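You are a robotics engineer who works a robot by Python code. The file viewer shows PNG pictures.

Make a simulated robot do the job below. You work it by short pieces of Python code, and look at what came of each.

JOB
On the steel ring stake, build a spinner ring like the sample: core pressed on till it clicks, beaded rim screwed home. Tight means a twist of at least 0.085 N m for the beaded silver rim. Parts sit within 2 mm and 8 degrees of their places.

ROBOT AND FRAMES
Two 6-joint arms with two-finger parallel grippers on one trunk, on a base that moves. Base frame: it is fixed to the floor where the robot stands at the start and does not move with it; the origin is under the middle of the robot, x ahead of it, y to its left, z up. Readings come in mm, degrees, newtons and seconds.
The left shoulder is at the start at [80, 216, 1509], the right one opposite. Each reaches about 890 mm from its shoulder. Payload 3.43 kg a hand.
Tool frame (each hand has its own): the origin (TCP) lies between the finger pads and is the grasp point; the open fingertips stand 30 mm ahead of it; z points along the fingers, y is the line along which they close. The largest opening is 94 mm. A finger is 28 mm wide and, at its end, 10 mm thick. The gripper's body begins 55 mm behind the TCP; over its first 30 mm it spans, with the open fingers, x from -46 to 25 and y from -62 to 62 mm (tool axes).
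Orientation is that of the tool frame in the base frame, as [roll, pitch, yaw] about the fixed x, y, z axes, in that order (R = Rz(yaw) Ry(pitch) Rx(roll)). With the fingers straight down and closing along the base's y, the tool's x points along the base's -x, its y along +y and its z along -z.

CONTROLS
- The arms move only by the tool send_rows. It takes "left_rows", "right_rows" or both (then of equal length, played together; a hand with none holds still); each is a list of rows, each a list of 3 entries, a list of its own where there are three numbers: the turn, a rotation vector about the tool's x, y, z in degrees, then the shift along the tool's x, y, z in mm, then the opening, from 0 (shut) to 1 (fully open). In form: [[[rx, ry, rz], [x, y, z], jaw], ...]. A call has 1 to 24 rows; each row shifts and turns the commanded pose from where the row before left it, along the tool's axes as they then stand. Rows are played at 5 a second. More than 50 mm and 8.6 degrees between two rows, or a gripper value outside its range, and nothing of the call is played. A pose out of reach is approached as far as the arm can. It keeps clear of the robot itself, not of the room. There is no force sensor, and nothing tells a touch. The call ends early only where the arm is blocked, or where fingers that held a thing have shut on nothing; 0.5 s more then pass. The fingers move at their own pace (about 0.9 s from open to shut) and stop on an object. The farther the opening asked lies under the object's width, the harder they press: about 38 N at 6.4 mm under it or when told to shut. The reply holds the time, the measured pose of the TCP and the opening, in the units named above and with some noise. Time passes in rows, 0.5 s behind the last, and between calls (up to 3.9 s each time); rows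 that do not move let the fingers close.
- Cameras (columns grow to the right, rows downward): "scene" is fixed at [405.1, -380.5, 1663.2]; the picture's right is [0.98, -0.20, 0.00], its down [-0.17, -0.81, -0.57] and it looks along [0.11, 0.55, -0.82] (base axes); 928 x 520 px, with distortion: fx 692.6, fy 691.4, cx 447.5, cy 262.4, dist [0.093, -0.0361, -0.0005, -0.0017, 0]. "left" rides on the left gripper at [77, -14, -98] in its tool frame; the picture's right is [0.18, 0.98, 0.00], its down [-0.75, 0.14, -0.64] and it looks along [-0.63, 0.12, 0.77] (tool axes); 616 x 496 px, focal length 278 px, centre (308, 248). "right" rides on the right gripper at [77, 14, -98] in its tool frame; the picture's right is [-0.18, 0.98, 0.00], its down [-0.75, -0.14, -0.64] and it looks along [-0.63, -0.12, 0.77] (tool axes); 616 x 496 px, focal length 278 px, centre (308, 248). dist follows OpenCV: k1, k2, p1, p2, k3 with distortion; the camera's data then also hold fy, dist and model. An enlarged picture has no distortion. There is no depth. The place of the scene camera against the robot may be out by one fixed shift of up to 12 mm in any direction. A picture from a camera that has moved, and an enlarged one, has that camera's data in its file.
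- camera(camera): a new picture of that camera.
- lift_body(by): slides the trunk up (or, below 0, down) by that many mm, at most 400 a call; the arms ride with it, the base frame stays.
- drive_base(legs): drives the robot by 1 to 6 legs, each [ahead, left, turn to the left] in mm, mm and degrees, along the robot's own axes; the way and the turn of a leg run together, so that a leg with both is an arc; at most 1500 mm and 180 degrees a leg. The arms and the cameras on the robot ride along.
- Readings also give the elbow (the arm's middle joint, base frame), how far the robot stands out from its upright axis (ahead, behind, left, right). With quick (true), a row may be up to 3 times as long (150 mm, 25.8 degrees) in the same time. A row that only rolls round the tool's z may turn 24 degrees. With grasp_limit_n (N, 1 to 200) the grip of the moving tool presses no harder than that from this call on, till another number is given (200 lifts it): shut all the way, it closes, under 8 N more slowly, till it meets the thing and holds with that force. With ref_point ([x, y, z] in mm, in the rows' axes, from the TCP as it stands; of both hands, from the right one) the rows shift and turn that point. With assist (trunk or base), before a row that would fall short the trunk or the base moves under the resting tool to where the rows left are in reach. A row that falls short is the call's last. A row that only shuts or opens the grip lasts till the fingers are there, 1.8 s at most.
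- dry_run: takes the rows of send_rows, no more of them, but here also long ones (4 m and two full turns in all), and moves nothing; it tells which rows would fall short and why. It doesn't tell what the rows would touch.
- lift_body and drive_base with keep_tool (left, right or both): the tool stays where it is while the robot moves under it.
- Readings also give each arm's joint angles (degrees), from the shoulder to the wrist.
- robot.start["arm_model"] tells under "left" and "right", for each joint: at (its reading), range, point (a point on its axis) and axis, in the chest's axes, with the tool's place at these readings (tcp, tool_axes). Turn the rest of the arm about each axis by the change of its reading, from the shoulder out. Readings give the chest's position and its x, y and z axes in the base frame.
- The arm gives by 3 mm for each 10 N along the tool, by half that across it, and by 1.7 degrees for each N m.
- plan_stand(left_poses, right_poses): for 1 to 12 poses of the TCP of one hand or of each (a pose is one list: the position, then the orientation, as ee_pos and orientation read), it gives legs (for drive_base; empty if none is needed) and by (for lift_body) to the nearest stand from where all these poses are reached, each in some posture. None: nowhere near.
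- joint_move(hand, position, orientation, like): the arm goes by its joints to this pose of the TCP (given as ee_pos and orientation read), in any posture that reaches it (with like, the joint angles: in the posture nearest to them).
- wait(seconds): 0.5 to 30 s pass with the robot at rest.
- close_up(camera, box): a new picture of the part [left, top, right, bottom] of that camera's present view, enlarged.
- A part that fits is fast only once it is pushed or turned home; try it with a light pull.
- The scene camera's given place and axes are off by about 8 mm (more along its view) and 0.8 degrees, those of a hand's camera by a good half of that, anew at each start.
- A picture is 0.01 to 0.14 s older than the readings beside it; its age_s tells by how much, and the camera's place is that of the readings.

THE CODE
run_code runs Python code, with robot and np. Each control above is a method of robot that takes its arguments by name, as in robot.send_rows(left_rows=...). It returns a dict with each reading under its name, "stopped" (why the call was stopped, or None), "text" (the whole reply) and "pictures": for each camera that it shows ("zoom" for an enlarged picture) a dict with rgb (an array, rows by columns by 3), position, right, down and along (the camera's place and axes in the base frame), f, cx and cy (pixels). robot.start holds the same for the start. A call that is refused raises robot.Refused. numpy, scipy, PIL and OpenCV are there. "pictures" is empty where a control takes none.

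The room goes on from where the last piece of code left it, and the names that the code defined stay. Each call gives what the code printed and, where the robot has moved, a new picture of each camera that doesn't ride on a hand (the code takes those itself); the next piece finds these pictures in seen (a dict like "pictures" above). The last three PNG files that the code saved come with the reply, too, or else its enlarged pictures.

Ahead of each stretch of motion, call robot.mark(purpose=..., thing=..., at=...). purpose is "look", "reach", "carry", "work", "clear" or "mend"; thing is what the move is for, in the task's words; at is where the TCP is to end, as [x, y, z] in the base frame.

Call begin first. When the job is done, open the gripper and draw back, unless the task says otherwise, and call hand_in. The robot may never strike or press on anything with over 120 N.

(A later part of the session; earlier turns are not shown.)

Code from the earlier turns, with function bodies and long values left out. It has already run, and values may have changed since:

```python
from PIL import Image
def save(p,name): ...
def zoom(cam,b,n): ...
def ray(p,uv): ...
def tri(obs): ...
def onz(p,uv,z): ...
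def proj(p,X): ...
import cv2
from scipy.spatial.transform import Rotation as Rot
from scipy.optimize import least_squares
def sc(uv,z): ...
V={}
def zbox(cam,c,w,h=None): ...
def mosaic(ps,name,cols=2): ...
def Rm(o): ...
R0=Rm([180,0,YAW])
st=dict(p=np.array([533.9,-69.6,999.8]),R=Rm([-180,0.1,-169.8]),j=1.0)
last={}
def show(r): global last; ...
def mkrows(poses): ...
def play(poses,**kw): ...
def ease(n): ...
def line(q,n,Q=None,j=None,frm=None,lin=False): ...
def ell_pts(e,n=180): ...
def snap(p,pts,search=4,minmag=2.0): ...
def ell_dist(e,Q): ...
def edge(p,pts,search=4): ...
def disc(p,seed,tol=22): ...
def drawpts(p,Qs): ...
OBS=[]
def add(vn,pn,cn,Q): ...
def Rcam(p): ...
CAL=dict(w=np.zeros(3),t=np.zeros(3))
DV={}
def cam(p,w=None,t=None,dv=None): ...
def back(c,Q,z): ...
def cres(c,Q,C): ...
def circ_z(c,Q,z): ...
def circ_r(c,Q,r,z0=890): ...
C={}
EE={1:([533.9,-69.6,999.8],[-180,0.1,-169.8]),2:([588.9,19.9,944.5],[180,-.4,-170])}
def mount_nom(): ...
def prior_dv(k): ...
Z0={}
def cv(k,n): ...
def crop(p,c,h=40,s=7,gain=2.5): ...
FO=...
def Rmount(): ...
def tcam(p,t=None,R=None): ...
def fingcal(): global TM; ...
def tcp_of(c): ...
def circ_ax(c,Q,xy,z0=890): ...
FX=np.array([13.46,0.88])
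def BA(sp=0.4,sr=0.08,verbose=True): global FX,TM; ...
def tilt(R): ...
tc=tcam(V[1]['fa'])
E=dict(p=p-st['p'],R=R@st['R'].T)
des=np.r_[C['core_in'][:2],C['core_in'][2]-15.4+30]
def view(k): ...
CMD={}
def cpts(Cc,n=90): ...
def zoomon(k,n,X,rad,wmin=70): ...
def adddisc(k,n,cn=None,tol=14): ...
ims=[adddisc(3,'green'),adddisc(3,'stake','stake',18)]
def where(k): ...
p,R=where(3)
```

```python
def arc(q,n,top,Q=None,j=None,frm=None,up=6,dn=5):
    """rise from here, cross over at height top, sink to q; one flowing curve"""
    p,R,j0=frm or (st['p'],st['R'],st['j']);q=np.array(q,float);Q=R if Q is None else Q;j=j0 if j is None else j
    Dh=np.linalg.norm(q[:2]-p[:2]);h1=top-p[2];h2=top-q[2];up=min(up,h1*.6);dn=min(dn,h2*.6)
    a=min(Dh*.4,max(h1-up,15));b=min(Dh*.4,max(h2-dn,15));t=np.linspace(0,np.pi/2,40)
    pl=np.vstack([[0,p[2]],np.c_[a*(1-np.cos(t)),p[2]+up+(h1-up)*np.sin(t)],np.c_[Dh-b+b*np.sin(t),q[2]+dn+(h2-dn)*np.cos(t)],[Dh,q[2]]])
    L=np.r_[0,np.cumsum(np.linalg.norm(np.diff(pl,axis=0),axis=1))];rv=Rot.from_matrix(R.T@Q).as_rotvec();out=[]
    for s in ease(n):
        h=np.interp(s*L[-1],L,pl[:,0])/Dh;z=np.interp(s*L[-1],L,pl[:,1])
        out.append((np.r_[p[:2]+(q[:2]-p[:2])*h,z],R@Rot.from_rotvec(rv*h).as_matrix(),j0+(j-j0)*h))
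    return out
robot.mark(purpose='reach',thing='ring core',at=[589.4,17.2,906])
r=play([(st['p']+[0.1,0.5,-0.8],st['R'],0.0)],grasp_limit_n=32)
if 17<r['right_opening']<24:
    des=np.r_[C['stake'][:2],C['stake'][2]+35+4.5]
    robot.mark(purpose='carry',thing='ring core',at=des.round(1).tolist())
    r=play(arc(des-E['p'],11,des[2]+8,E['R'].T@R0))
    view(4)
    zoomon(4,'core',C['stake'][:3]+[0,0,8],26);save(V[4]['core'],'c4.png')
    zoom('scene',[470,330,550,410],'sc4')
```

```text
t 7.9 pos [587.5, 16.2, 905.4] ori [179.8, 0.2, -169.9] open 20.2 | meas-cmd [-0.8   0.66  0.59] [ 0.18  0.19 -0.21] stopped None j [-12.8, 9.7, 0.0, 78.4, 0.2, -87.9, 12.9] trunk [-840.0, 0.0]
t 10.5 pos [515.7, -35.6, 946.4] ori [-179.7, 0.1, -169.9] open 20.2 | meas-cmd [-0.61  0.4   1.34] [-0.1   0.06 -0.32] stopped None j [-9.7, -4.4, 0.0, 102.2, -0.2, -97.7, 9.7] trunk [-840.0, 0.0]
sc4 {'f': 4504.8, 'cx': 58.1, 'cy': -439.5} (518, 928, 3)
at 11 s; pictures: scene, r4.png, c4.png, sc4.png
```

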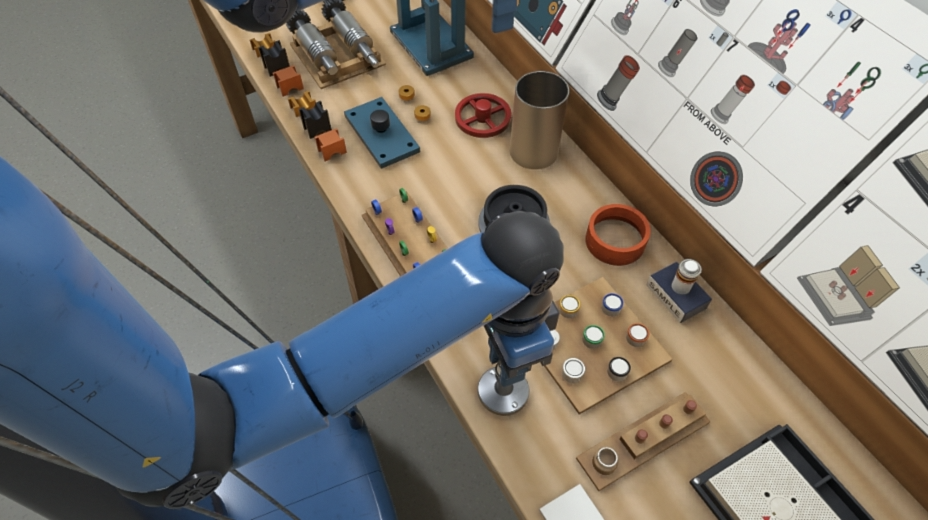

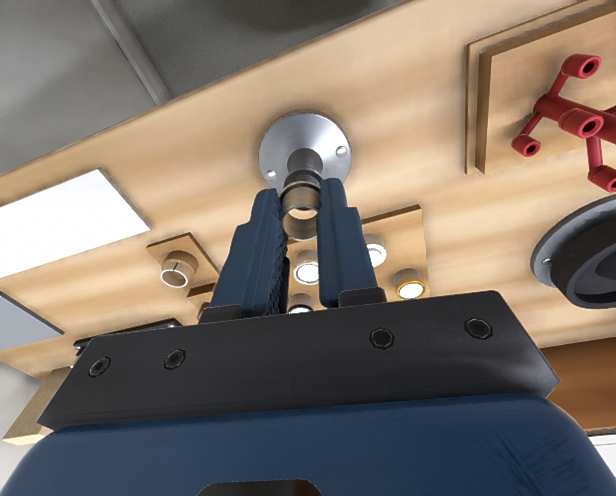

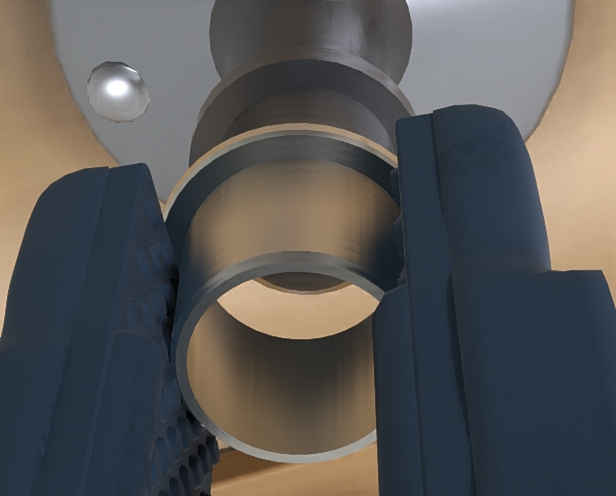

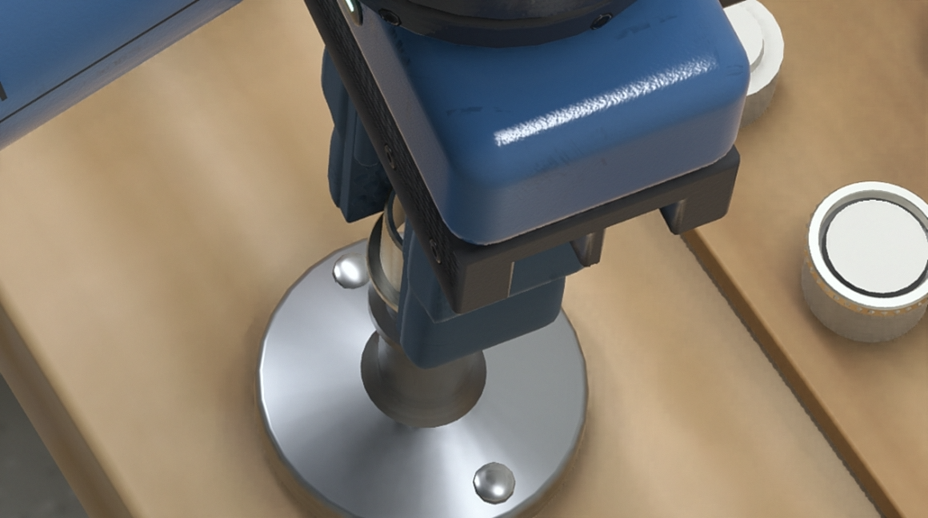

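```python
def arcpts(c,Cc,ranges,search=5,shift=(0,0),minmag=1.5,step=2):
    out=[]
    for a,b in ranges:
        t=np.radians(np.arange(a-step,b+step+.1,step));X=np.c_[Cc[0]+Cc[3]*np.cos(t),Cc[1]+Cc[3]*np.sin(t),np.full(len(t),Cc[2])]
        Q,ok=snap(c,proj(c,X)+shift,search,minmag);ok[0]=ok[-1]=False;out.append(Q[ok])
    Q=np.vstack(out)
    s=least_squares(lambda a:cres(c,Q,[a[0],a[1],Cc[2],a[2]]),[Cc[0],Cc[1],Cc[3]],loss='cauchy',f_scale=0.05)
    return Q[np.abs(s.fun)<0.13]
a=C['stake']
print('foot v1',circ_ax(cv(1,'stake'),[(295,71),(163,205),(398,160),(207,108),(365,100),(180,278)],a,870))
print('foot S',circ_ax(cv('S','stake'),[(456,340),(384,272),(527,272),(405,320),(505,320)],a,870))
print('collar v1',circ_ax(cv(1,'stake'),[(335,157),(459,285),(189,315),(425,196),(235,205),(215,392)],a,896))
print('collar v3',circ_ax(cv(3,'stake'),[(555,200),(460,302),(525,80),(520,283)],a,896))
print('collar S',circ_ax(cv('S','stake'),[(467,257),(392,190),(540,190),(413,236),(518,238)],a,896))
zoomon(4,'base',[a[0],a[1],860],36)
ims=[adddisc(4,'yellow'),V[4]['base']['rgb']]
mosaic(ims,'m6.png')
```

```text
foot v1 (array([863.02,  11.98]), array([ 0.07, -0.08, -0.03, -0.02, -0.  ,  0.06]))
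foot S (array([863.43,  11.82]), array([ 0.09, -0.09,  0.14,  0.15, -0.29]))
collar v1 (array([895.73,  11.9 ]), array([ 0.08, -0.02,  0.07, -0.11, -0.07,  0.04]))
collar v3 (array([896.24,  11.99]), array([ 0.1 , -0.11, -0.19,  0.2 ]))
collar S (array([895.92,  11.85]), array([-0.03,  0.04,  0.  ,  0.18, -0.2 ]))
yellow 180 [-0.71 -0.38  0.   -0.01] 0.027 True
at 11 s; pictures: m6.png
```

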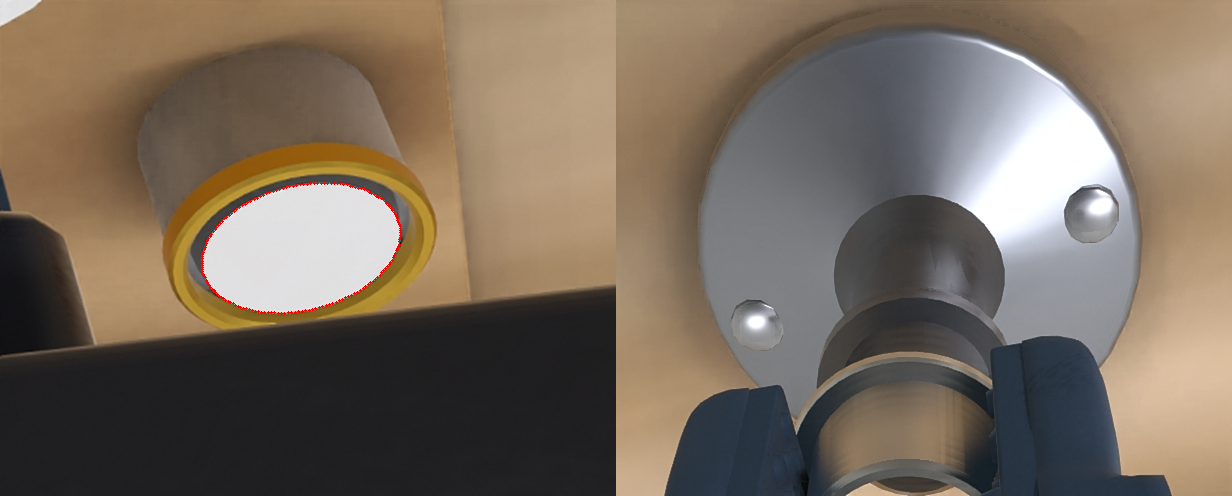

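```python
a=C['stake'];C['foot']=np.r_[a[:2],863.1,11.98]
def rivet(p,c,rx,ry,search=4): return edge(p,ell_pts((c,(2*rx,2*ry),0),12),search)[::2]
add(1,'stake','foot',arcpts(cv(1,'stake'),C['foot'],[(115,300)]))
add('S','stake','foot',arcpts(cv('S','stake'),C['foot'],[(150,350)]))
add(4,'base','foot',arcpts(cv(4,'base'),C['foot'],[(75,290)],7))
add(1,'stake','rivA',rivet(V[1]['stake'],(525,107),38,44,5));add(1,'stake','rivB',rivet(V[1]['stake'],(43,279),36,40))
add(4,'base','rivA',rivet(V[4]['base'],(475,213),27,29));add(4,'base','rivB',rivet(V[4]['base'],(141,324),26,25))
add('S','stake','rivA',rivet(V['S']['stake'],(374,162),22,21));add('S','stake','rivB',rivet(V['S']['stake'],(536,403),23,23))
Z0.update(rivA=858,rivB=858)
FO+= [(V[4]['core'],(147.5,162),1,-1,20.2),(V[4]['core'],(395,118.5),1,1,20.2)]
BA();p4,R4=where(4)
print([ (proj(tcam(p),[sx*FX[0],sy*(o/2+FX[1]),30])-uv).round(1) for p,uv,sx,sy,o in FO])
# core in hand
c=cv(4,'core')
g,_=circ_r(c,[(300,272),(187,365),(300,455),(217,300),(350,283),(215,425),(360,441)],C['core_in'][3],930)
Q=arcpts(c,g,[(130,400)],4);g,s=circ_r(c,Q,C['core_in'][3],930);print('core top',g.round(2),s,'tool',(R4.T@(g[:3]-p4)).round(2))
gb,_=circ_z(c,[(302,339),(222,304),(378,302),(260,331),(345,329)],g[2]-19)
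Qb=arcpts(c,gb,[(-50,50)],4)
sb=least_squares(lambda a:cres(c,Qb,[a[0],a[1],g[2]-19,g[3]]),g[:2]);print('bore bottom',sb.x.round(2),circ_ax(c,Qb,g,912)[0])
print('flange',circ_ax(c,[(300,131),(180,203),(395,170),(230,151),(350,140)],g,912))
mosaic([drawpts(c,[Q,Qb,proj(c,cpts(C['stake'])),proj(c,cpts([*C['stake'][:2],895.9,11.92]))]),drawpts(V[4]['base'],[o[3] for o in OBS if o[1] is V[4]['base']])],'m7.png')
```

```text
cost 214.5 1630 w [ 0.491 -0.008 -0.084] [0.057 0.071 0.053] TM [ 73.42  16.27 -94.36] [0.18 0.16 0.33] [13.57  0.84]
core_in [589.15  16.99 890.55   9.34] [0.47 0.26 0.64 0.03]
foot [516.94 -34.8  863.05  11.93] [0.31 0.25 0.73 0.04]
p_black [661.49 -40.87 874.14   9.7 ] [0.69 0.29 0.69 0.03]
p_blue [683.88  48.94 874.13   9.7 ] [0.77 0.38 0.69 0.04]
p_green [644.85   8.35 874.14   9.69] [0.64 0.28 0.69 0.03]
p_orange [700.48  -0.3  874.14   9.7 ] [0.82 0.31 0.69 0.04]
p_rim [605.79 -32.25 874.14   9.69] [0.52 0.25 0.69 0.04]
p_yellow [628.26  57.6  874.14   9.7 ] [0.6  0.37 0.69 0.04]
rivA [508.85 -11.17 860.69   3.85] [0.31 0.24 0.76 0.02]
rivB [524.89 -58.58 860.     3.88] [0.33 0.28 0.74 0.02]
stake [516.99 -34.74 906.87   7.39] [0.3  0.24 0.58 0.03]
1 [ 0.76  0.03  0.36 -0.03 -0.02 -0.02] [ 0.32  0.02  0.39 -0.01 -0.01 -0.03]
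2 [-0.69  0.01 -0.92 -0.04  0.06 -0.04] [-0.56 -0.06 -0.18 -0.02  0.01  0.03]
3 [-0.11 -0.08  0.37  0.06  0.05 -0.09] [-0.4  -0.32  0.05  0.03  0.05 -0.05]
4 [ 0.06  0.03  0.32 -0.02 -0.03  0.05] [ 0.66  0.35 -0.26 -0.01 -0.03  0.03]
S [-17.66   7.94   1.11  -0.54   0.93   0.31] [-17.66   7.94   1.11  -0.54   0.93   0.31]
view 4 tcp [517.   -34.9  945.59] tilt [-0.27 -0.18 -0.09] true-cmd [0.69 1.1  0.54] true-read [ 1.3   0.7  -0.81]
[array([0.2, 0.2]), array([ 0.3, -0.3]), array([ 0.4, -0.4]), array([-0.1, -0.4]), array([-0. ,  0.2]), array([-0.5, -0.2]), array([-0.4,  0.1]), array([0.1, 1. ])]
core top [516.99 -34.99 930.66   9.34] 0.026610425413931018 tool [ 0.06 -0.01 14.93]
bore bottom [517.49 -35.21] [912.54   9.26]
flange (array([911.54,  12.11]), array([ 0.09,  0.08, -0.15, -0.08,  0.06]))
at 11 s; pictures: m7.png
```

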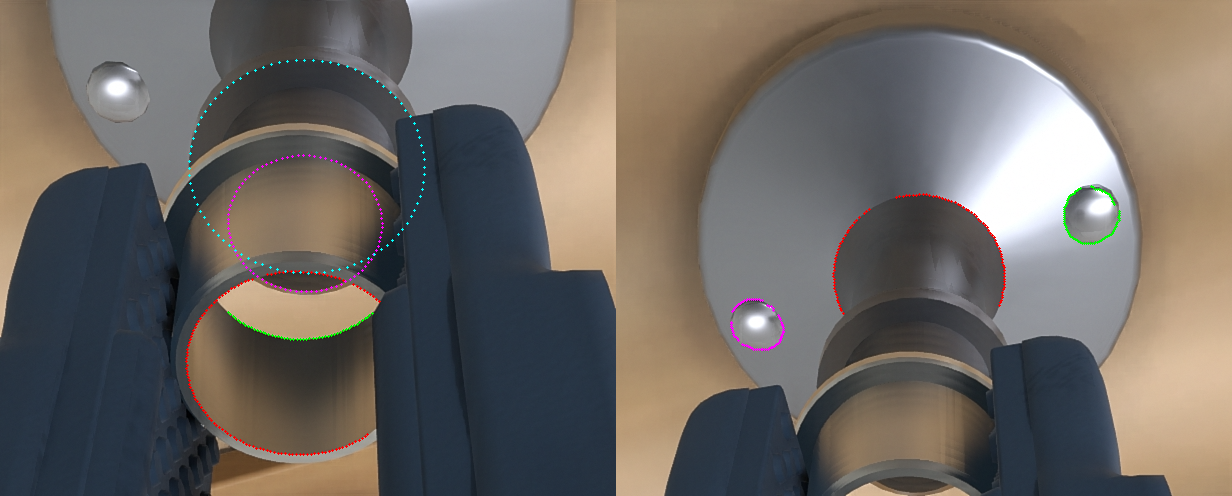

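```python
hover_cmd=st['p'].copy()
robot.mark(purpose='work',thing='ring core',at=[517,-34.6,929.5])
dz=[1.5,4.5,8,11.5,14.5,17,19,20.7,21.7,22]
Qr=Rot.from_rotvec(np.radians([0.15,0.1,0])).as_matrix()@st['R']
r=play([(hover_cmd+[0,0.3,-d],Qr,0.0) for d in dz])
def locate(k,fing=None):
    """camera pose from the stake's foot and rivets (orientation kept near the readings)"""
    a=C['stake'];zoomon(k,'base',[a[0],a[1],860],36);c=cv(k,'base');obs=[]
    Q=arcpts(c,C['foot'],[(100,260)],9,minmag=4);s=least_squares(lambda d:cres(c,Q,C['foot']+[d[0],d[1],0,0]),[0,0]);DV[k]=DV[k]-np.r_[s.x,0,0,0,0];c=cv(k,'base')
    add(k,'base','foot',arcpts(c,C['foot'],[(85,275)],4,minmag=3))
    for n in('rivA','rivB'):
        try:
            Q=edge(c,proj(c,cpts(C[n],12)),3)[::2]
            if len(Q)>65 and np.abs(cres(c,Q,C[n])).mean()<0.3: add(k,'base',n,Q)
        except Exception as e: print(n,e)
    return drawpts(c,[o[3] for o in OBS if o[1] is V[k]['base']])
def pnp(k):
    pr=prior_dv(k);os_=[o for o in OBS if o[0]==k]
    def f(d): return np.concatenate([(d-pr)/np.r_[[.5]*3,[.06]*3]]+[cres(cam(o[1],dv=d),o[3][::3],C[o[2]])/(0.3 if o[2][:3]=='riv' else 0.1) for o in os_])
    s=least_squares(f,DV[k]);DV[k]=s.x;print('pnp',[o[2] for o in os_],round(s.cost,1),(s.x-pr).round(2));return where(k)
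view(5);im=locate(5);im2=adddisc(5,'yellow');p5,R5=pnp(5)
zoomon(5,'core',C['stake'][:3]+[0,0,-4],26)
mosaic([im,V[5]['core']],'m8.png')
```

```text
t 12.7 pos [516.9, -34.0, 928.8] ori [-179.7, 0.2, -169.9] open 20.2 | meas-cmd [0.59 1.7  5.74] [-0.24 -0.14 -0.32] stopped None j [-9.7, -4.2, 0.0, 98.9, -0.2, -94.6, 9.8] trunk [-840.0, 0.0]
yellow 21 [15.98  1.61  0.   17.83] 0.788 False
pnp ['foot', 'rivA'] 6.7 [ 0.24 -0.96  0.31 -0.04 -0.01 -0.02]
view 5 tcp [517.02 -34.54 929.59] tilt [-0.28 -0.26 -0.1 ] true-cmd [0.71 1.16 6.53] true-read [ 0.12 -0.54  0.79]
at 13 s; pictures: scene, r5.png, m8.png
```

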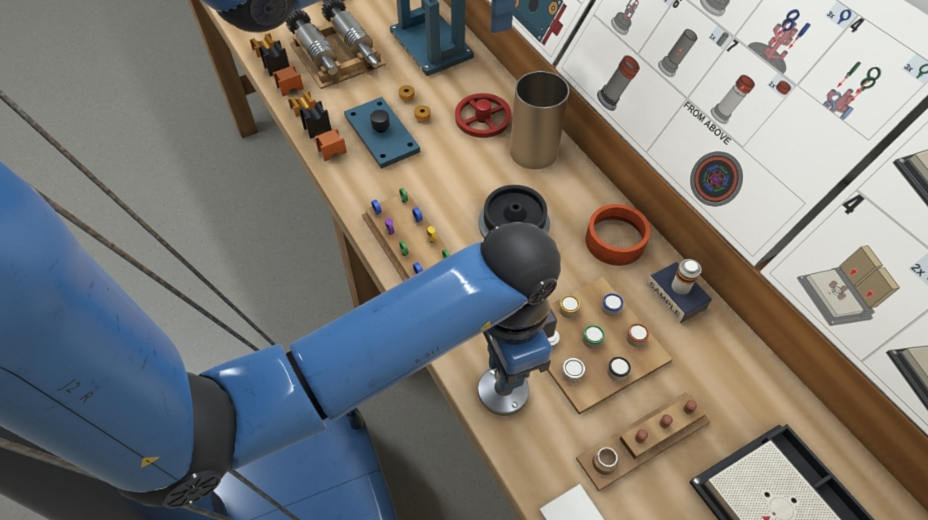

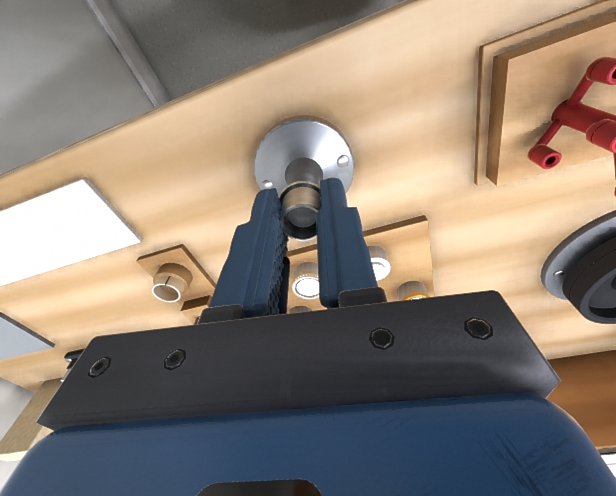

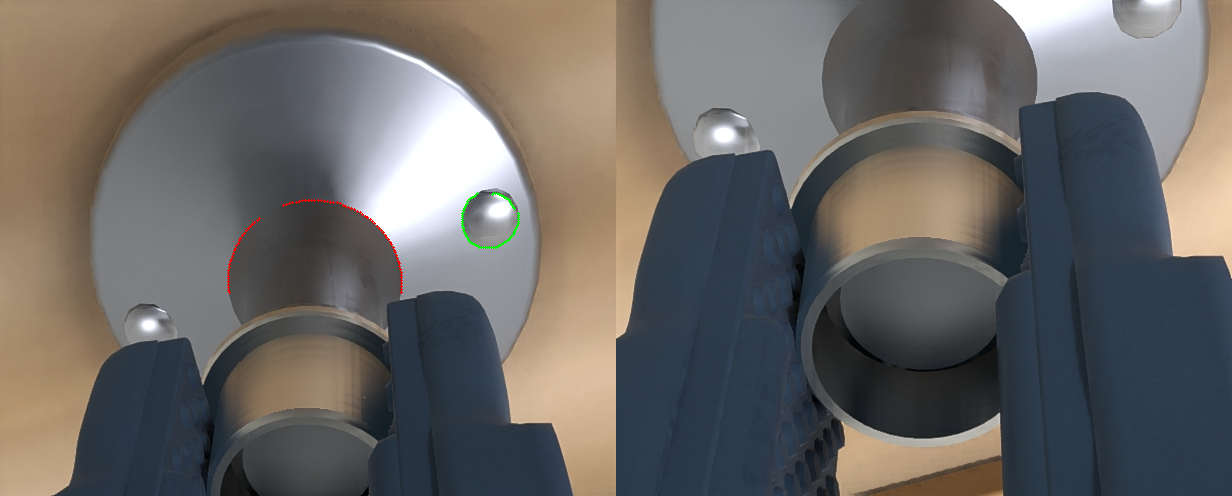

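```python
def coretop(k,n='core',z=914.7,rng=[(130,400)]):
    c=cv(k,n);g=np.r_[C['stake'][:2],z,C['core_in'][3]];Q=arcpts(c,g,rng,5)
    s=least_squares(lambda a:cres(c,Q,[g[0],a[0],a[1],g[3]]),g[1:3]);print('core top y,z',s.x.round(2),s.fun.std().round(3),len(Q));return Q
coretop(5)
robot.mark(purpose='work',thing='ring core',at=[517,-34.6,930])
r=play(line(st['p']+[0,0,8.3],4))
view(6);im=locate(6);p6,R6=pnp(6)
zoomon(6,'core',C['stake'][:3]+[0,0,-4],26);Q=coretop(6,z=p6[2]-14.93)
mosaic([im,drawpts(V[6]['core'],[Q])],'m9.png')
```

```text
core top y,z [-34.65 914.72] 0.021 135
t 13.7 pos [516.9, -34.0, 928.8] ori [-179.7, 0.1, -169.9] open 20.2 | meas-cmd [ 0.59  1.7  -2.56] [-0.25 -0.04 -0.32] stopped None j [-9.7, -4.5, 0.0, 99.4, -0.2, -94.9, 9.8] trunk [-840.0, 0.0]
pnp ['foot', 'rivA'] 6.5 [ 0.25 -1.03  0.23 -0.04 -0.01 -0.02]
view 6 tcp [517.08 -34.56 929.58] tilt [-0.29 -0.16 -0.11] true-cmd [ 0.77  1.14 -1.78] true-read [ 0.18 -0.56  0.78]
core top y,z [-34.64 914.74] 0.022 134
at 14 s; pictures: scene, r6.png, m9.png
```

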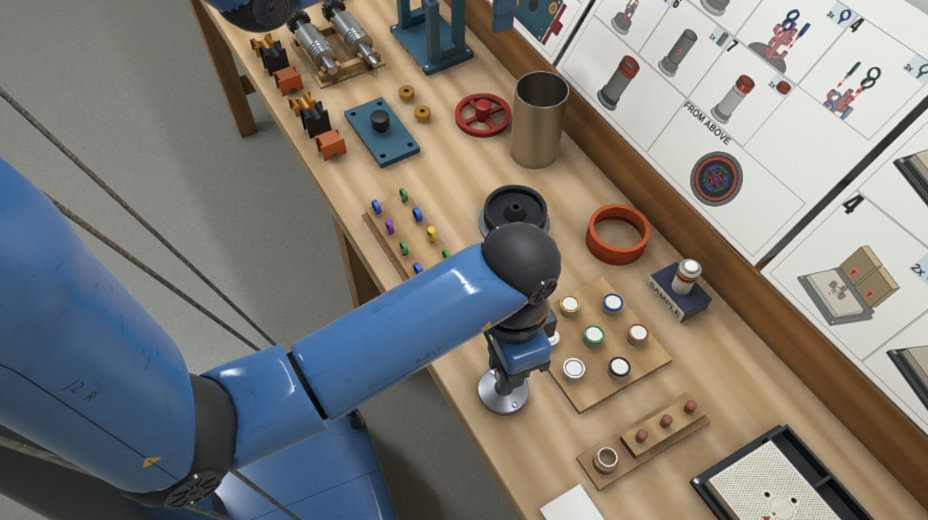

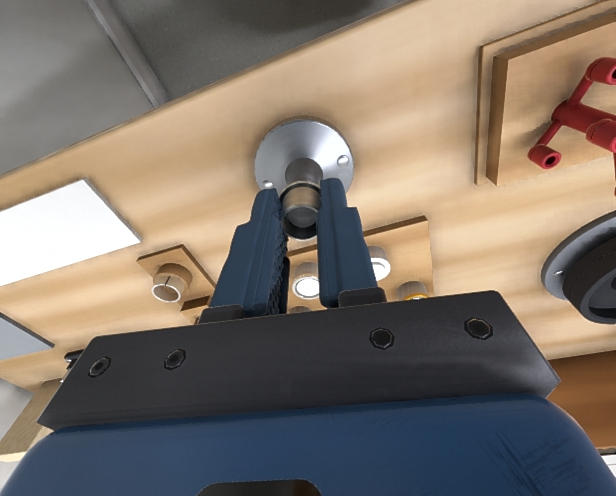

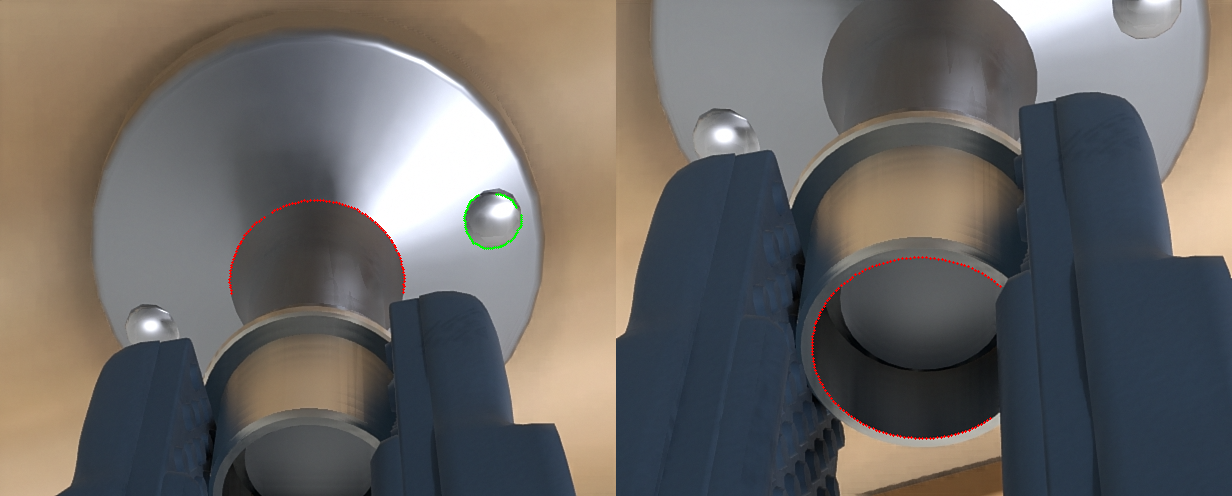

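```python
C['coreS']=np.r_[C['stake'][:2],914.72,C['core_in'][3]]
E_st=dict(p=np.array([0.72,1.13,0.55]),R=E['R'].copy())
robot.mark(purpose='clear',thing='ring core',at=[517,-34.6,929.6])
r=play([(st['p']-[0,0,2],st['R'],0.0),(st['p']-[0,0,2],st['R'],39/94)])
des=np.r_[C['p_orange'][:2],901.2]
robot.mark(purpose='reach',thing='orange band',at=des.round(1).tolist())
r=play(arc(des-[0.9,1.3,0.9],14,950,None,None,up=10,dn=10))
view(7);im=adddisc(7,'orange')
zoomon(7,'ring',C['p_orange'][:3],26)
mosaic([im,V[7]['ring']],'m10.png')
zoom('scene',[465,340,545,420],'sc7')
```

```text
t 14.6 pos [516.6, -34.0, 927.9] ori [-179.8, 0.1, -169.5] open 39.0 | meas-cmd [ 0.29  1.7  -1.46] [-0.16 -0.02  0.08] stopped None j [-9.7, -4.3, 0.0, 99.2, -0.2, -94.8, 9.3] trunk [-840.0, 0.0]
t 17.8 pos [699.9, -0.5, 900.0] ori [-179.8, 0.1, -169.4] open 39.0 | meas-cmd [ 0.32  1.1  -0.3 ] [-0.16 -0.02  0.18] stopped None j [-6.5, 29.7, 0.0, 47.3, -0.2, -77.0, 6.1] trunk [-840.0, 0.0]
orange 179 [ 0.26 -0.2   0.   -0.02] 0.028 True
sc7 {'f': 4504.8, 'cx': 90.8, 'cy': -504.3} (518, 928, 3)
at 18 s; pictures: scene, r7.png, m10.png, sc7.png
```

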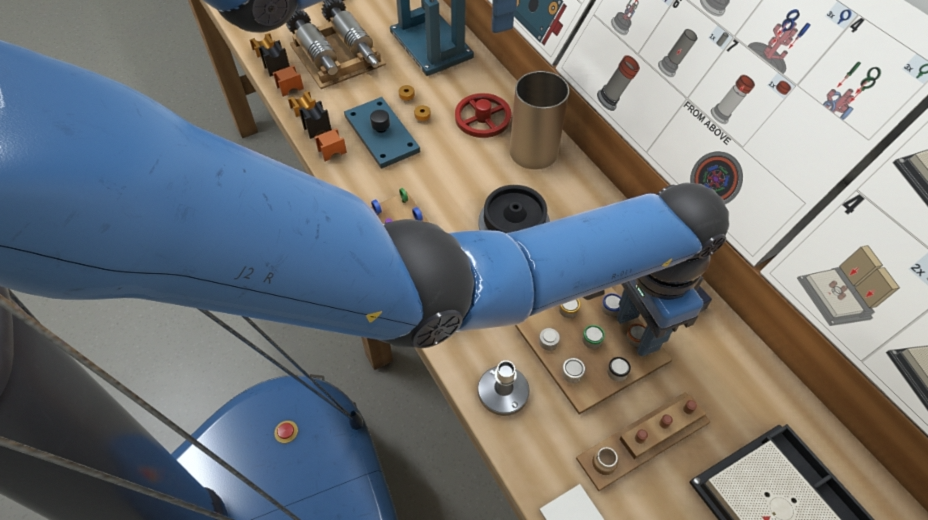

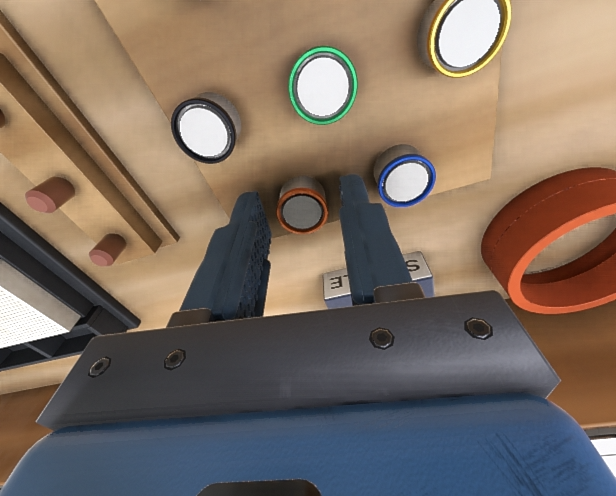

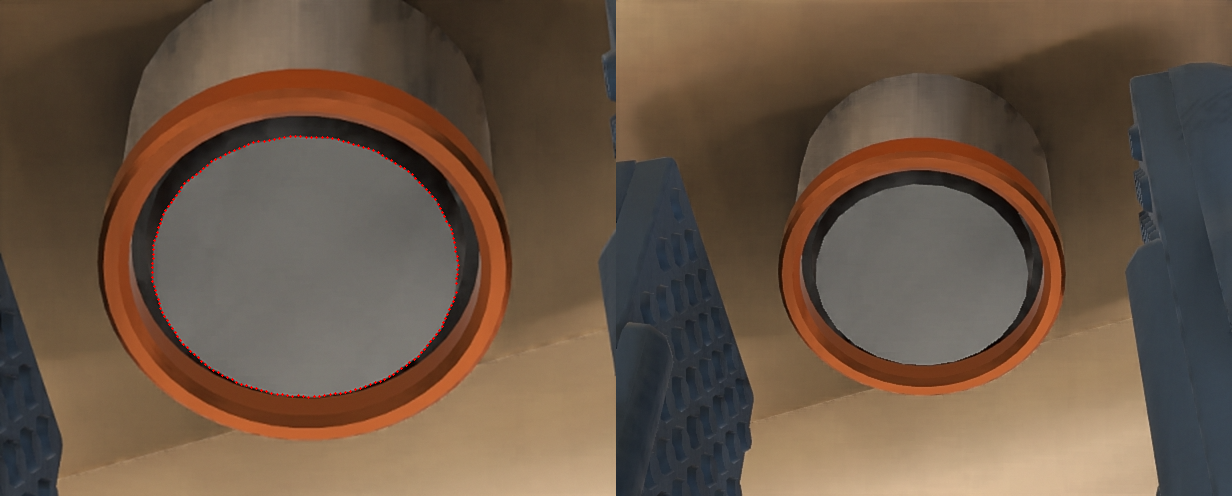

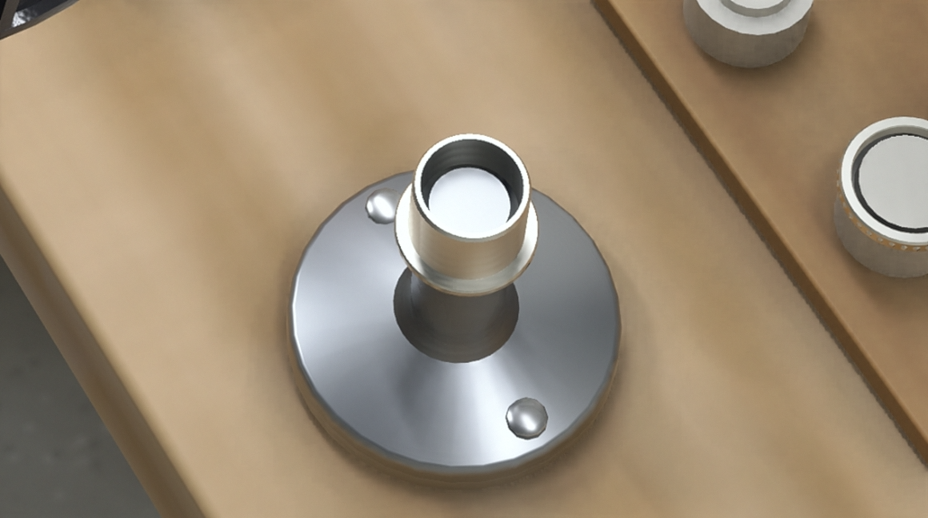

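```python
ims=[adddisc(7,n) for n in('green','black','blue')]
BA();p7,R7=where(7)
a=C['p_orange'];print('peg top in tool',(R7.T@(a[:3]-p7)).round(2))
c=cv(7,'green');a=C['p_green']
# rectified view of the green band for its profile
Image.fromarray(cv2.resize(V[7]['orange']['rgb'],None,fx=2,fy=2,interpolation=cv2.INTER_CUBIC)).save('o7.png')
Image.fromarray(cv2.resize(V[7]['green']['rgb'],None,fx=2,fy=2,interpolation=cv2.INTER_CUBIC)).save('g7.png')
V['S']['post']=zoom('scene',[530,318,570,358],'post')
```

```text
green 180 [ 0.26 -0.18  0.   -0.01] 0.025 True
black 180 [ 0.2  -0.19  0.   -0.02] 0.026 True
blue 140 [ 0.28 -0.22  0.   -0.03] 0.028 True
cost 285.6 1991 w [ 0.482 -0.045 -0.074] [0.052 0.059 0.05 ] TM [ 73.42  16.33 -94.32] [0.15 0.15 0.33] [13.56  0.84]
core_in [589.22  17.03 890.26   9.34] [0.32 0.19 0.44 0.02]
foot [516.95 -34.69 862.7   11.94] [0.25 0.19 0.5  0.03]
p_black [661.52 -40.91 873.85   9.7 ] [0.43 0.22 0.47 0.02]
p_blue [684.03  48.93 873.84   9.7 ] [0.48 0.27 0.47 0.02]
p_green [644.94   8.34 873.86   9.7 ] [0.4  0.21 0.46 0.02]
p_orange [700.6   -0.35 873.85   9.7 ] [0.51 0.24 0.47 0.02]
p_rim [605.81 -32.24 873.85   9.7 ] [0.34 0.19 0.47 0.02]
p_yellow [628.39  57.64 873.85   9.71] [0.39 0.25 0.47 0.02]
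rivA [508.88 -11.06 860.38   3.83] [0.26 0.19 0.53 0.01]
rivB [524.88 -58.5  859.67   3.88] [0.26 0.2  0.5  0.02]
stake [516.99 -34.67 906.57   7.39] [0.25 0.19 0.42 0.02]
1 [ 0.68  0.28  0.3   0.03 -0.02 -0.04] [ 0.25  0.12  0.24  0.03 -0.01 -0.04]
2 [-0.67  0.32 -0.94 -0.01  0.07 -0.06] [-0.52  0.1  -0.28  0.01  0.02  0.02]
3 [-0.09  0.25  0.34  0.09  0.06 -0.1 ] [-0.37 -0.14 -0.07  0.05  0.06 -0.05]
4 [ 0.01  0.39  0.26  0.02 -0.03  0.03] [ 0.62  0.56 -0.4   0.02 -0.02  0.02]
5 [ 0.22 -0.73 -0.01 -0.08 -0.03 -0.04] [ 0.12 -0.5   0.3  -0.07 -0.02 -0.02]
6 [ 0.17 -0.74 -0.15 -0.1  -0.03 -0.06] [ 0.14 -0.52  0.19 -0.07 -0.02 -0.04]
7 [-0.27  0.05  0.25  0.04  0.05  0.1 ] [-0.21  0.36  0.02  0.05  0.01  0.03]
S [-18.07   7.44   0.85  -0.51   0.87   0.25] [-18.07   7.44   0.85  -0.51   0.87   0.25]
view 7 tcp [699.81   0.19 899.85] tilt [-0.12 -0.17  0.35] true-cmd [ 0.23  1.79 -0.45] true-read [-0.09  0.69 -0.15]
peg top in tool [-0.61 -0.6  26.  ]
post {'f': 8982.2, 'cx': -862.0, 'cy': -721.1} (518, 928, 3)
at 18 s; pictures: o7.png, g7.png, post.png
```

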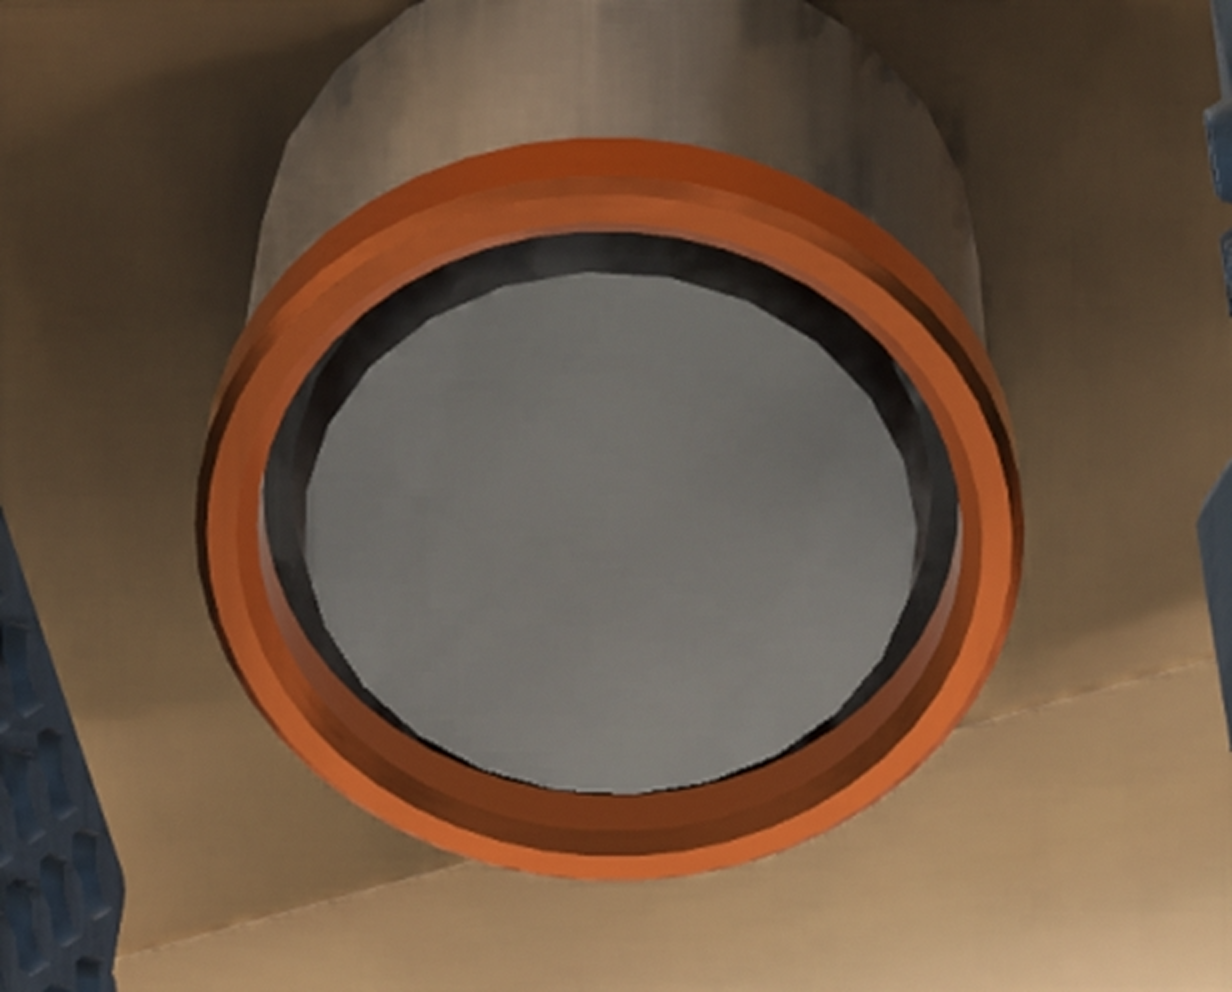

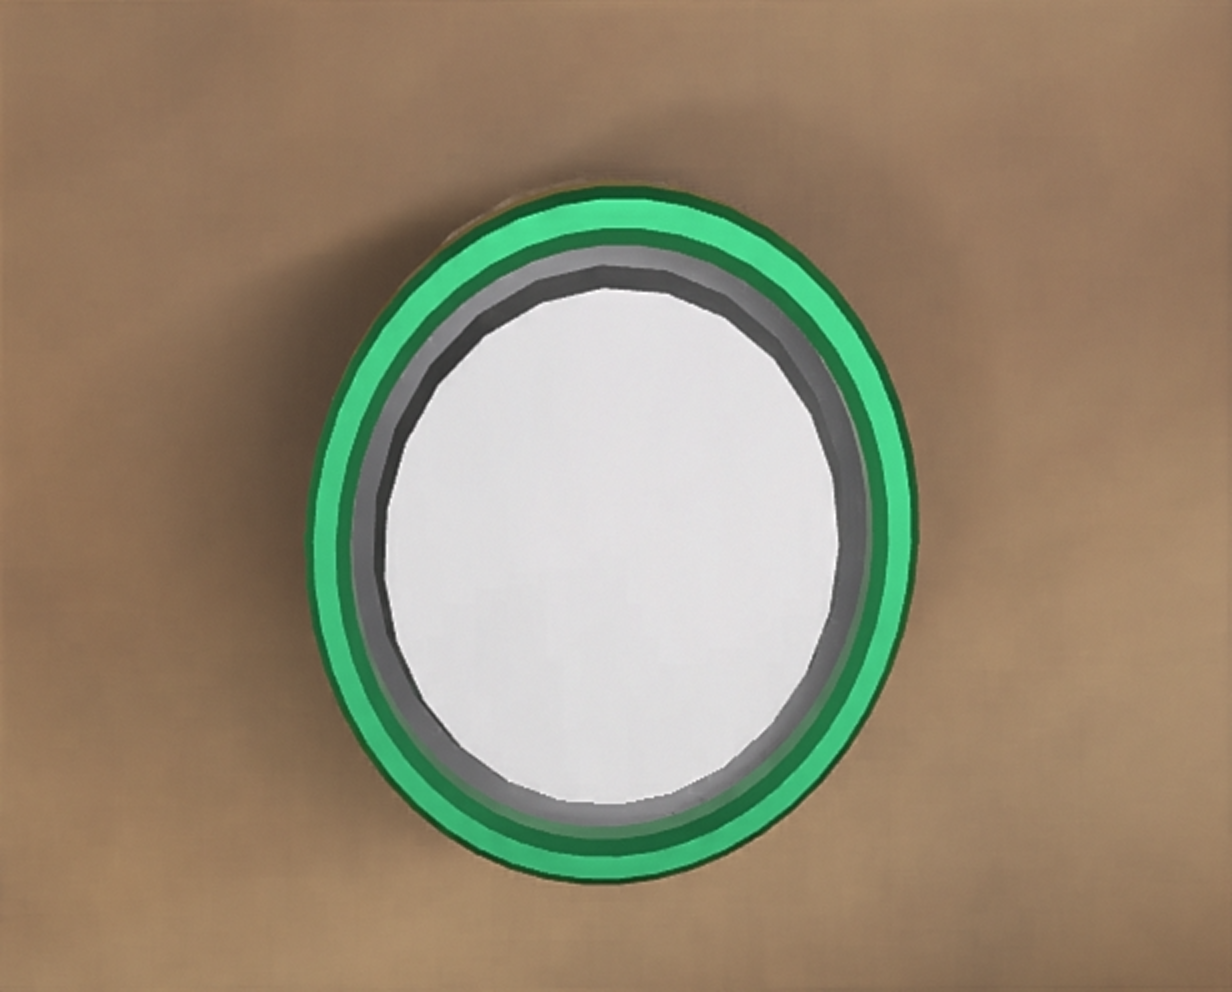

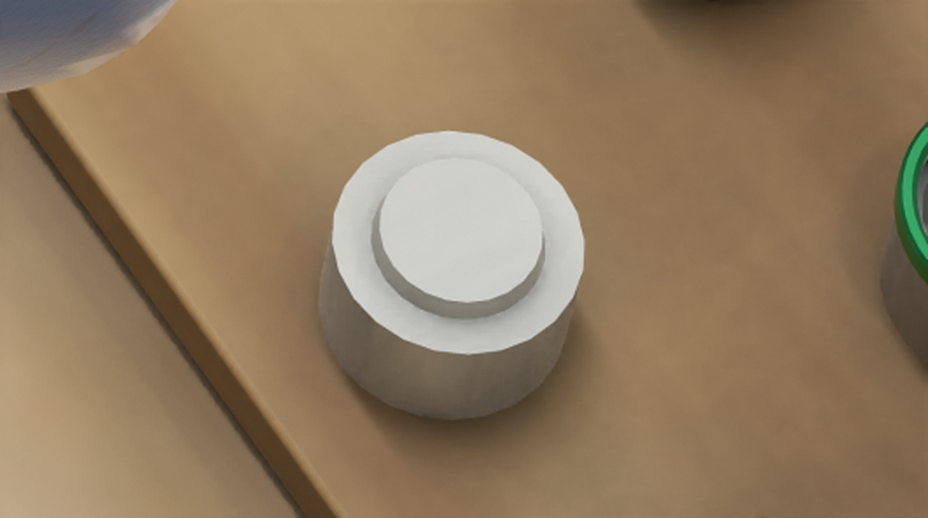

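```python
print('post top',circ_ax(cv('S','post'),[(450,131),(584,250),(467,353),(332,235),(362,165),(555,322)],C['core_in'],871))
c=cv(7,'orange');a=C['p_orange']
print('flat outer',circ_ax(c,np.array([(610,194),(1010,545),(612,879),(207,540)])/2,a,874))
print('flat inner',circ_ax(c,np.array([(977,545),(612,855),(240,540),(610,222)])/2,a,874))
print('bore top',circ_ax(c,np.array([(960,535),(612,830),(258,535),(610,232)])/2,a,874))
print('outer low',circ_ax(c,np.array([(610,138),(1023,520),(197,520),(400,185),(850,205)])/2,a,874))
c=cv(7,'green');a=C['p_green']
print('g bore',circ_ax(c,np.array([(620,245),(872,540),(605,839),(352,555)])/2,a,874),circ_ax(c,np.array([(620,198),(911,540),(605,880),(314,555)])/2,a,874))
C['coreS']=np.r_[C['stake'][:2],C['stake'][2]+7.85,C['core_in'][3]]
robot.mark(purpose='reach',thing='orange band',at=[700.5,-0.4,899.9])
r=play([(st['p']+[0.5,-0.5,0],st['R'],0.0)],grasp_limit_n=12)
view(8);zoomon(8,'ring',C['p_orange'][:3],26);save(V[8]['ring'],'g8.png')
```

```text
post top (array([871.51,  12.37]), array([ 0.01, -0.08, -0.08,  0.06, -0.02,  0.11]))
flat outer (array([874.55,  12.69]), array([ 0.02, -0.04,  0.02,  0.01]))
flat inner (array([874.5 ,  11.69]), array([-0.08,  0.05, -0.03,  0.06]))
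bore top (array([873.95,  11.12]), array([-0.02, -0.  ,  0.02,  0.  ]))
outer low (array([872.04,  13.26]), array([-0.01, -0.04,  0.04, -0.02,  0.03]))
g bore (array([873.92,  11.14]), array([ 0.02,  0.  ,  0.01, -0.04])) (array([874.63,  12.72]), array([ 0.02, -0.01,  0.02, -0.03]))
t 19.4 pos [700.5, 0.1, 899.2] ori [-179.8, 0.1, -169.4] open 25.4 | meas-cmd [ 0.42  2.2  -1.1 ] [-0.16 -0.02  0.18] stopped None j [-6.4, 30.2, 0.0, 46.5, -0.2, -76.7, 6.0] trunk [-840.0, 0.0]
at 19 s; pictures: scene, r8.png, g8.png
```

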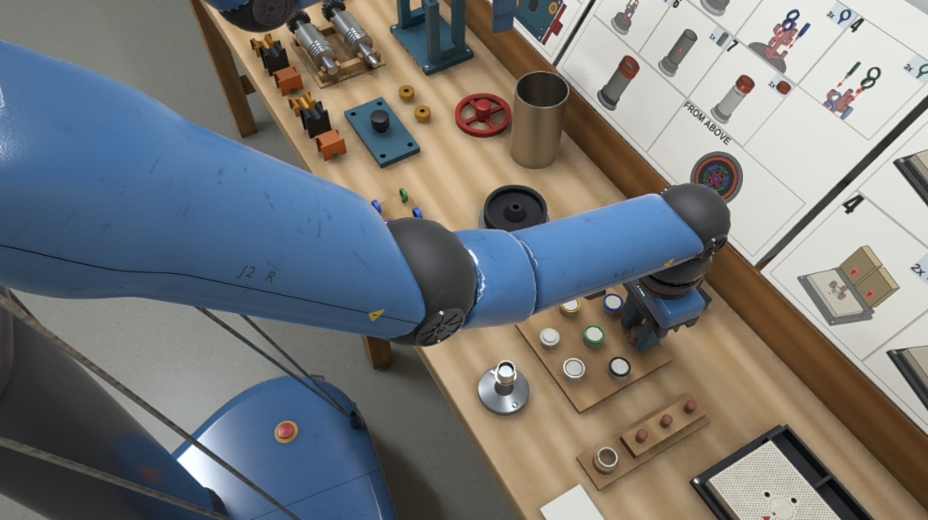

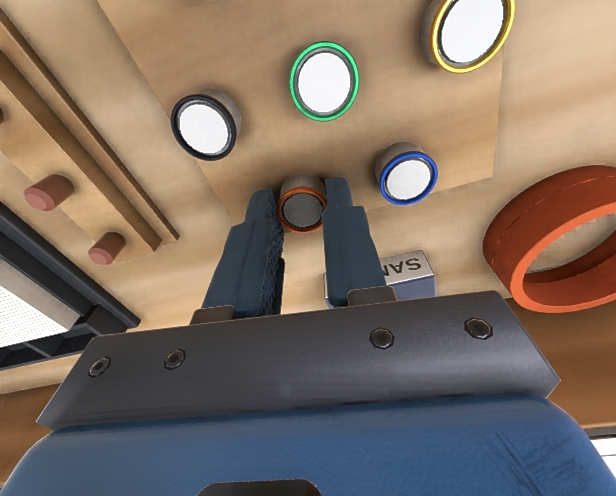

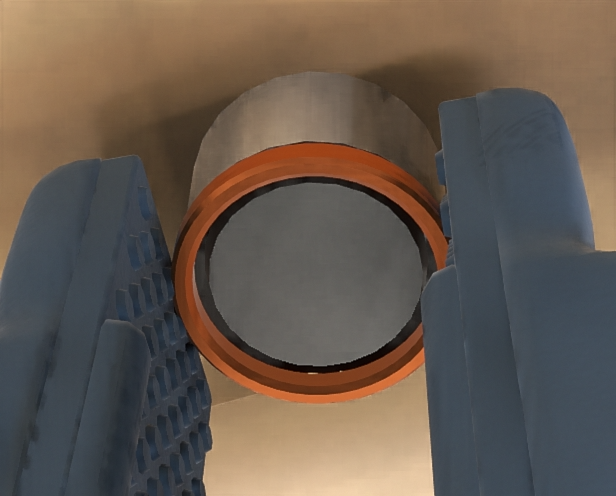

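```python
BAND=[(13.26,-2.5,125,245),(11.13,-0.6,110,255),(11.13,-2.45,-60,55),(13.26,-0.55,-55,50)]
def fitpart(c,model,x0,searches=(9,5,3,2),tiltsd=5.0,minmag=1.5):
    x=np.array(x0,float)
    def pts(x,m,pad=0):
        r,dz,a,b=m;t=np.radians(np.arange(a-pad,b+pad+.1,3.));L=np.c_[r*np.cos(t),r*np.sin(t),np.full(len(t),dz)]
        return proj(c,x[:3]+Rot.from_rotvec(np.radians([x[3],x[4],0])).apply(L))
    for sr in searches:
        dat=[]
        for m in model:
            P_=pts(x,m,3);Q,ok=snap(c,P_,sr,minmag);tg=P_[2:]-P_[:-2];n=np.c_[tg[:,1],-tg[:,0]];n/=np.linalg.norm(n,axis=1)[:,None]
            dat.append((m,Q[1:-1],ok[1:-1],n))
        def f(x): return np.concatenate([((pts(x,m)-Q)*n).sum(1)[ok] for m,Q,ok,n in dat]+[x[3:]/tiltsd])
        s=least_squares(f,x,loss='cauchy',f_scale=0.7);x=s.x
    return x,np.median(np.abs(s.fun)),drawpts(c,[pts(x,m) for m in model])
x,e,im0=fitpart(cv(7,'ring'),BAND,[*C['p_orange'][:2],874.55,0,0],(3,2));print('before',x.round(2),e)
[adddisc(8,n) for n in('green','black','blue')];p8,R8=pnp(8)
x,e,im1=fitpart(cv(8,'ring'),BAND,[*C['p_orange'][:2],875.5,0,0],(5,3,2));print('gripped',x.round(2),e,'tool',(R8.T@(x[:3]-p8)).round(2))
mosaic([im0,im1],'m11.png')
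```

```text
before [700.83  -0.34 874.09   0.01   0.18] 0.22087276707181
green 180 [-0.08  0.61  0.    0.02] 0.027 True
black 180 [-0.    0.45  0.    0.02] 0.027 True
blue 180 [-0.01  0.73  0.    0.01] 0.026 True
pnp ['p_green', 'p_black', 'p_blue'] 8.5 [ 0.08 -0.62 -0.36  0.02 -0.03 -0.03]
view 8 tcp [701.26  -0.22 899.59] tilt [-0.16 -0.11  0.34] true-cmd [ 1.18  1.88 -0.71] true-read [ 0.76 -0.32  0.39]
gripped [701.43  -0.38 874.38  -0.01   0.15] 0.24205877321345054 tool [-0.11 -0.12 25.21]
at 19 s; pictures: m11.png
```

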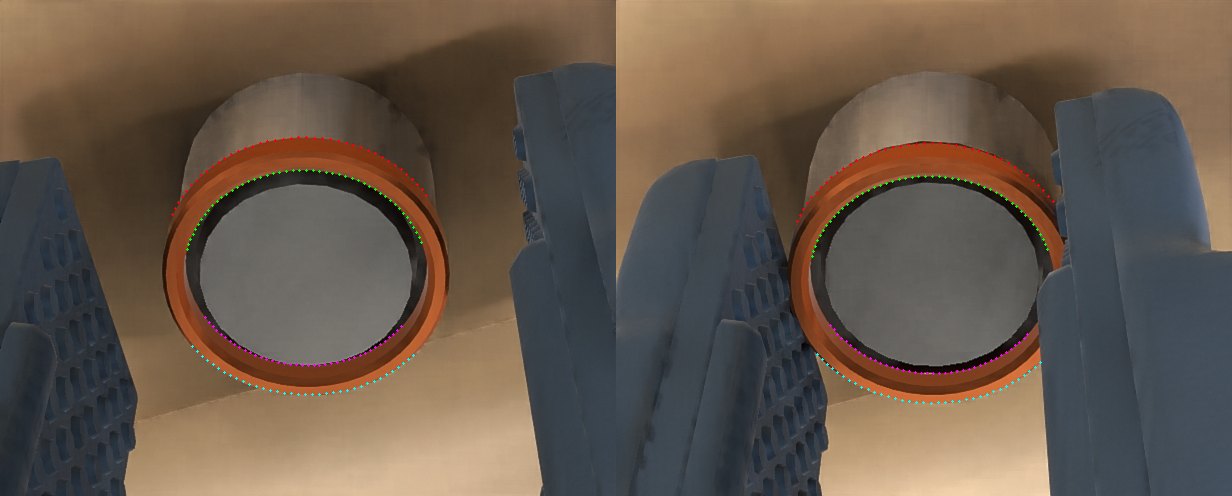

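```python
BAND=[(r*0.9964,dz,a,b) for r,dz,a,b in BAND]
def to_stake(name,k,ztool,n,e=None):
    des=np.r_[C['stake'][:2],C['coreS'][2]+ztool+3+3.3]
    robot.mark(purpose='carry',thing=name,at=des.round(1).tolist())
    r=play(arc(des-(E_st['p'] if e is None else e),n,des[2]+8,up=8))
    view(k);im=locate(k);adddisc(k,'yellow');p,R=pnp(k)
    zoomon(k,'ring',C['coreS'][:3]+[0,0,1],26)
    return p,R,im
p9,R9,im=to_stake('orange band',9,24.8,14)
x,e,im1=fitpart(cv(9,'ring'),BAND,[*(p9+R9@[0.1,-0.1,24.8]),0,0],(4,3,2));print('band',x.round(2),e,'tool',(R9.T@(x[:3]-p9)).round(2),'off',(x[:3]-C['coreS'][:3]).round(2))
mosaic([im,im1,drawpts(V[9]['ring'],[proj(cv(9,'ring'),cpts(C['coreS']))]),V[9]['ring']],'m12.png')
```

```text
t 22.7 pos [516.5, -35.2, 944.2] ori [-179.8, 0.0, -169.5] open 25.4 | meas-cmd [ 0.23  0.6  -0.77] [-0.17  0.08  0.08] stopped None j [-9.7, -4.4, 0.0, 101.9, -0.2, -97.6, 9.3] trunk [-840.0, 0.0]
yellow 180 [ 0.    0.03  0.   -0.02] 0.029 True
pnp ['foot', 'rivA', 'rivB', 'p_yellow'] 16.0 [ 0.31  0.2  -0.14  0.02 -0.02  0.01]
view 9 tcp [517.38 -34.5  944.49] tilt [-0.2  -0.06  0.35] true-cmd [ 1.11  1.3  -0.48] true-read [0.88 0.7  0.29]
band [517.42 -34.67 919.5   -0.04  -0.28] 0.2297264583661408 tool [-0.   -0.08 24.99] off [0.43 0.01 5.08]
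at 23 s; pictures: scene, r9.png, m12.png
```

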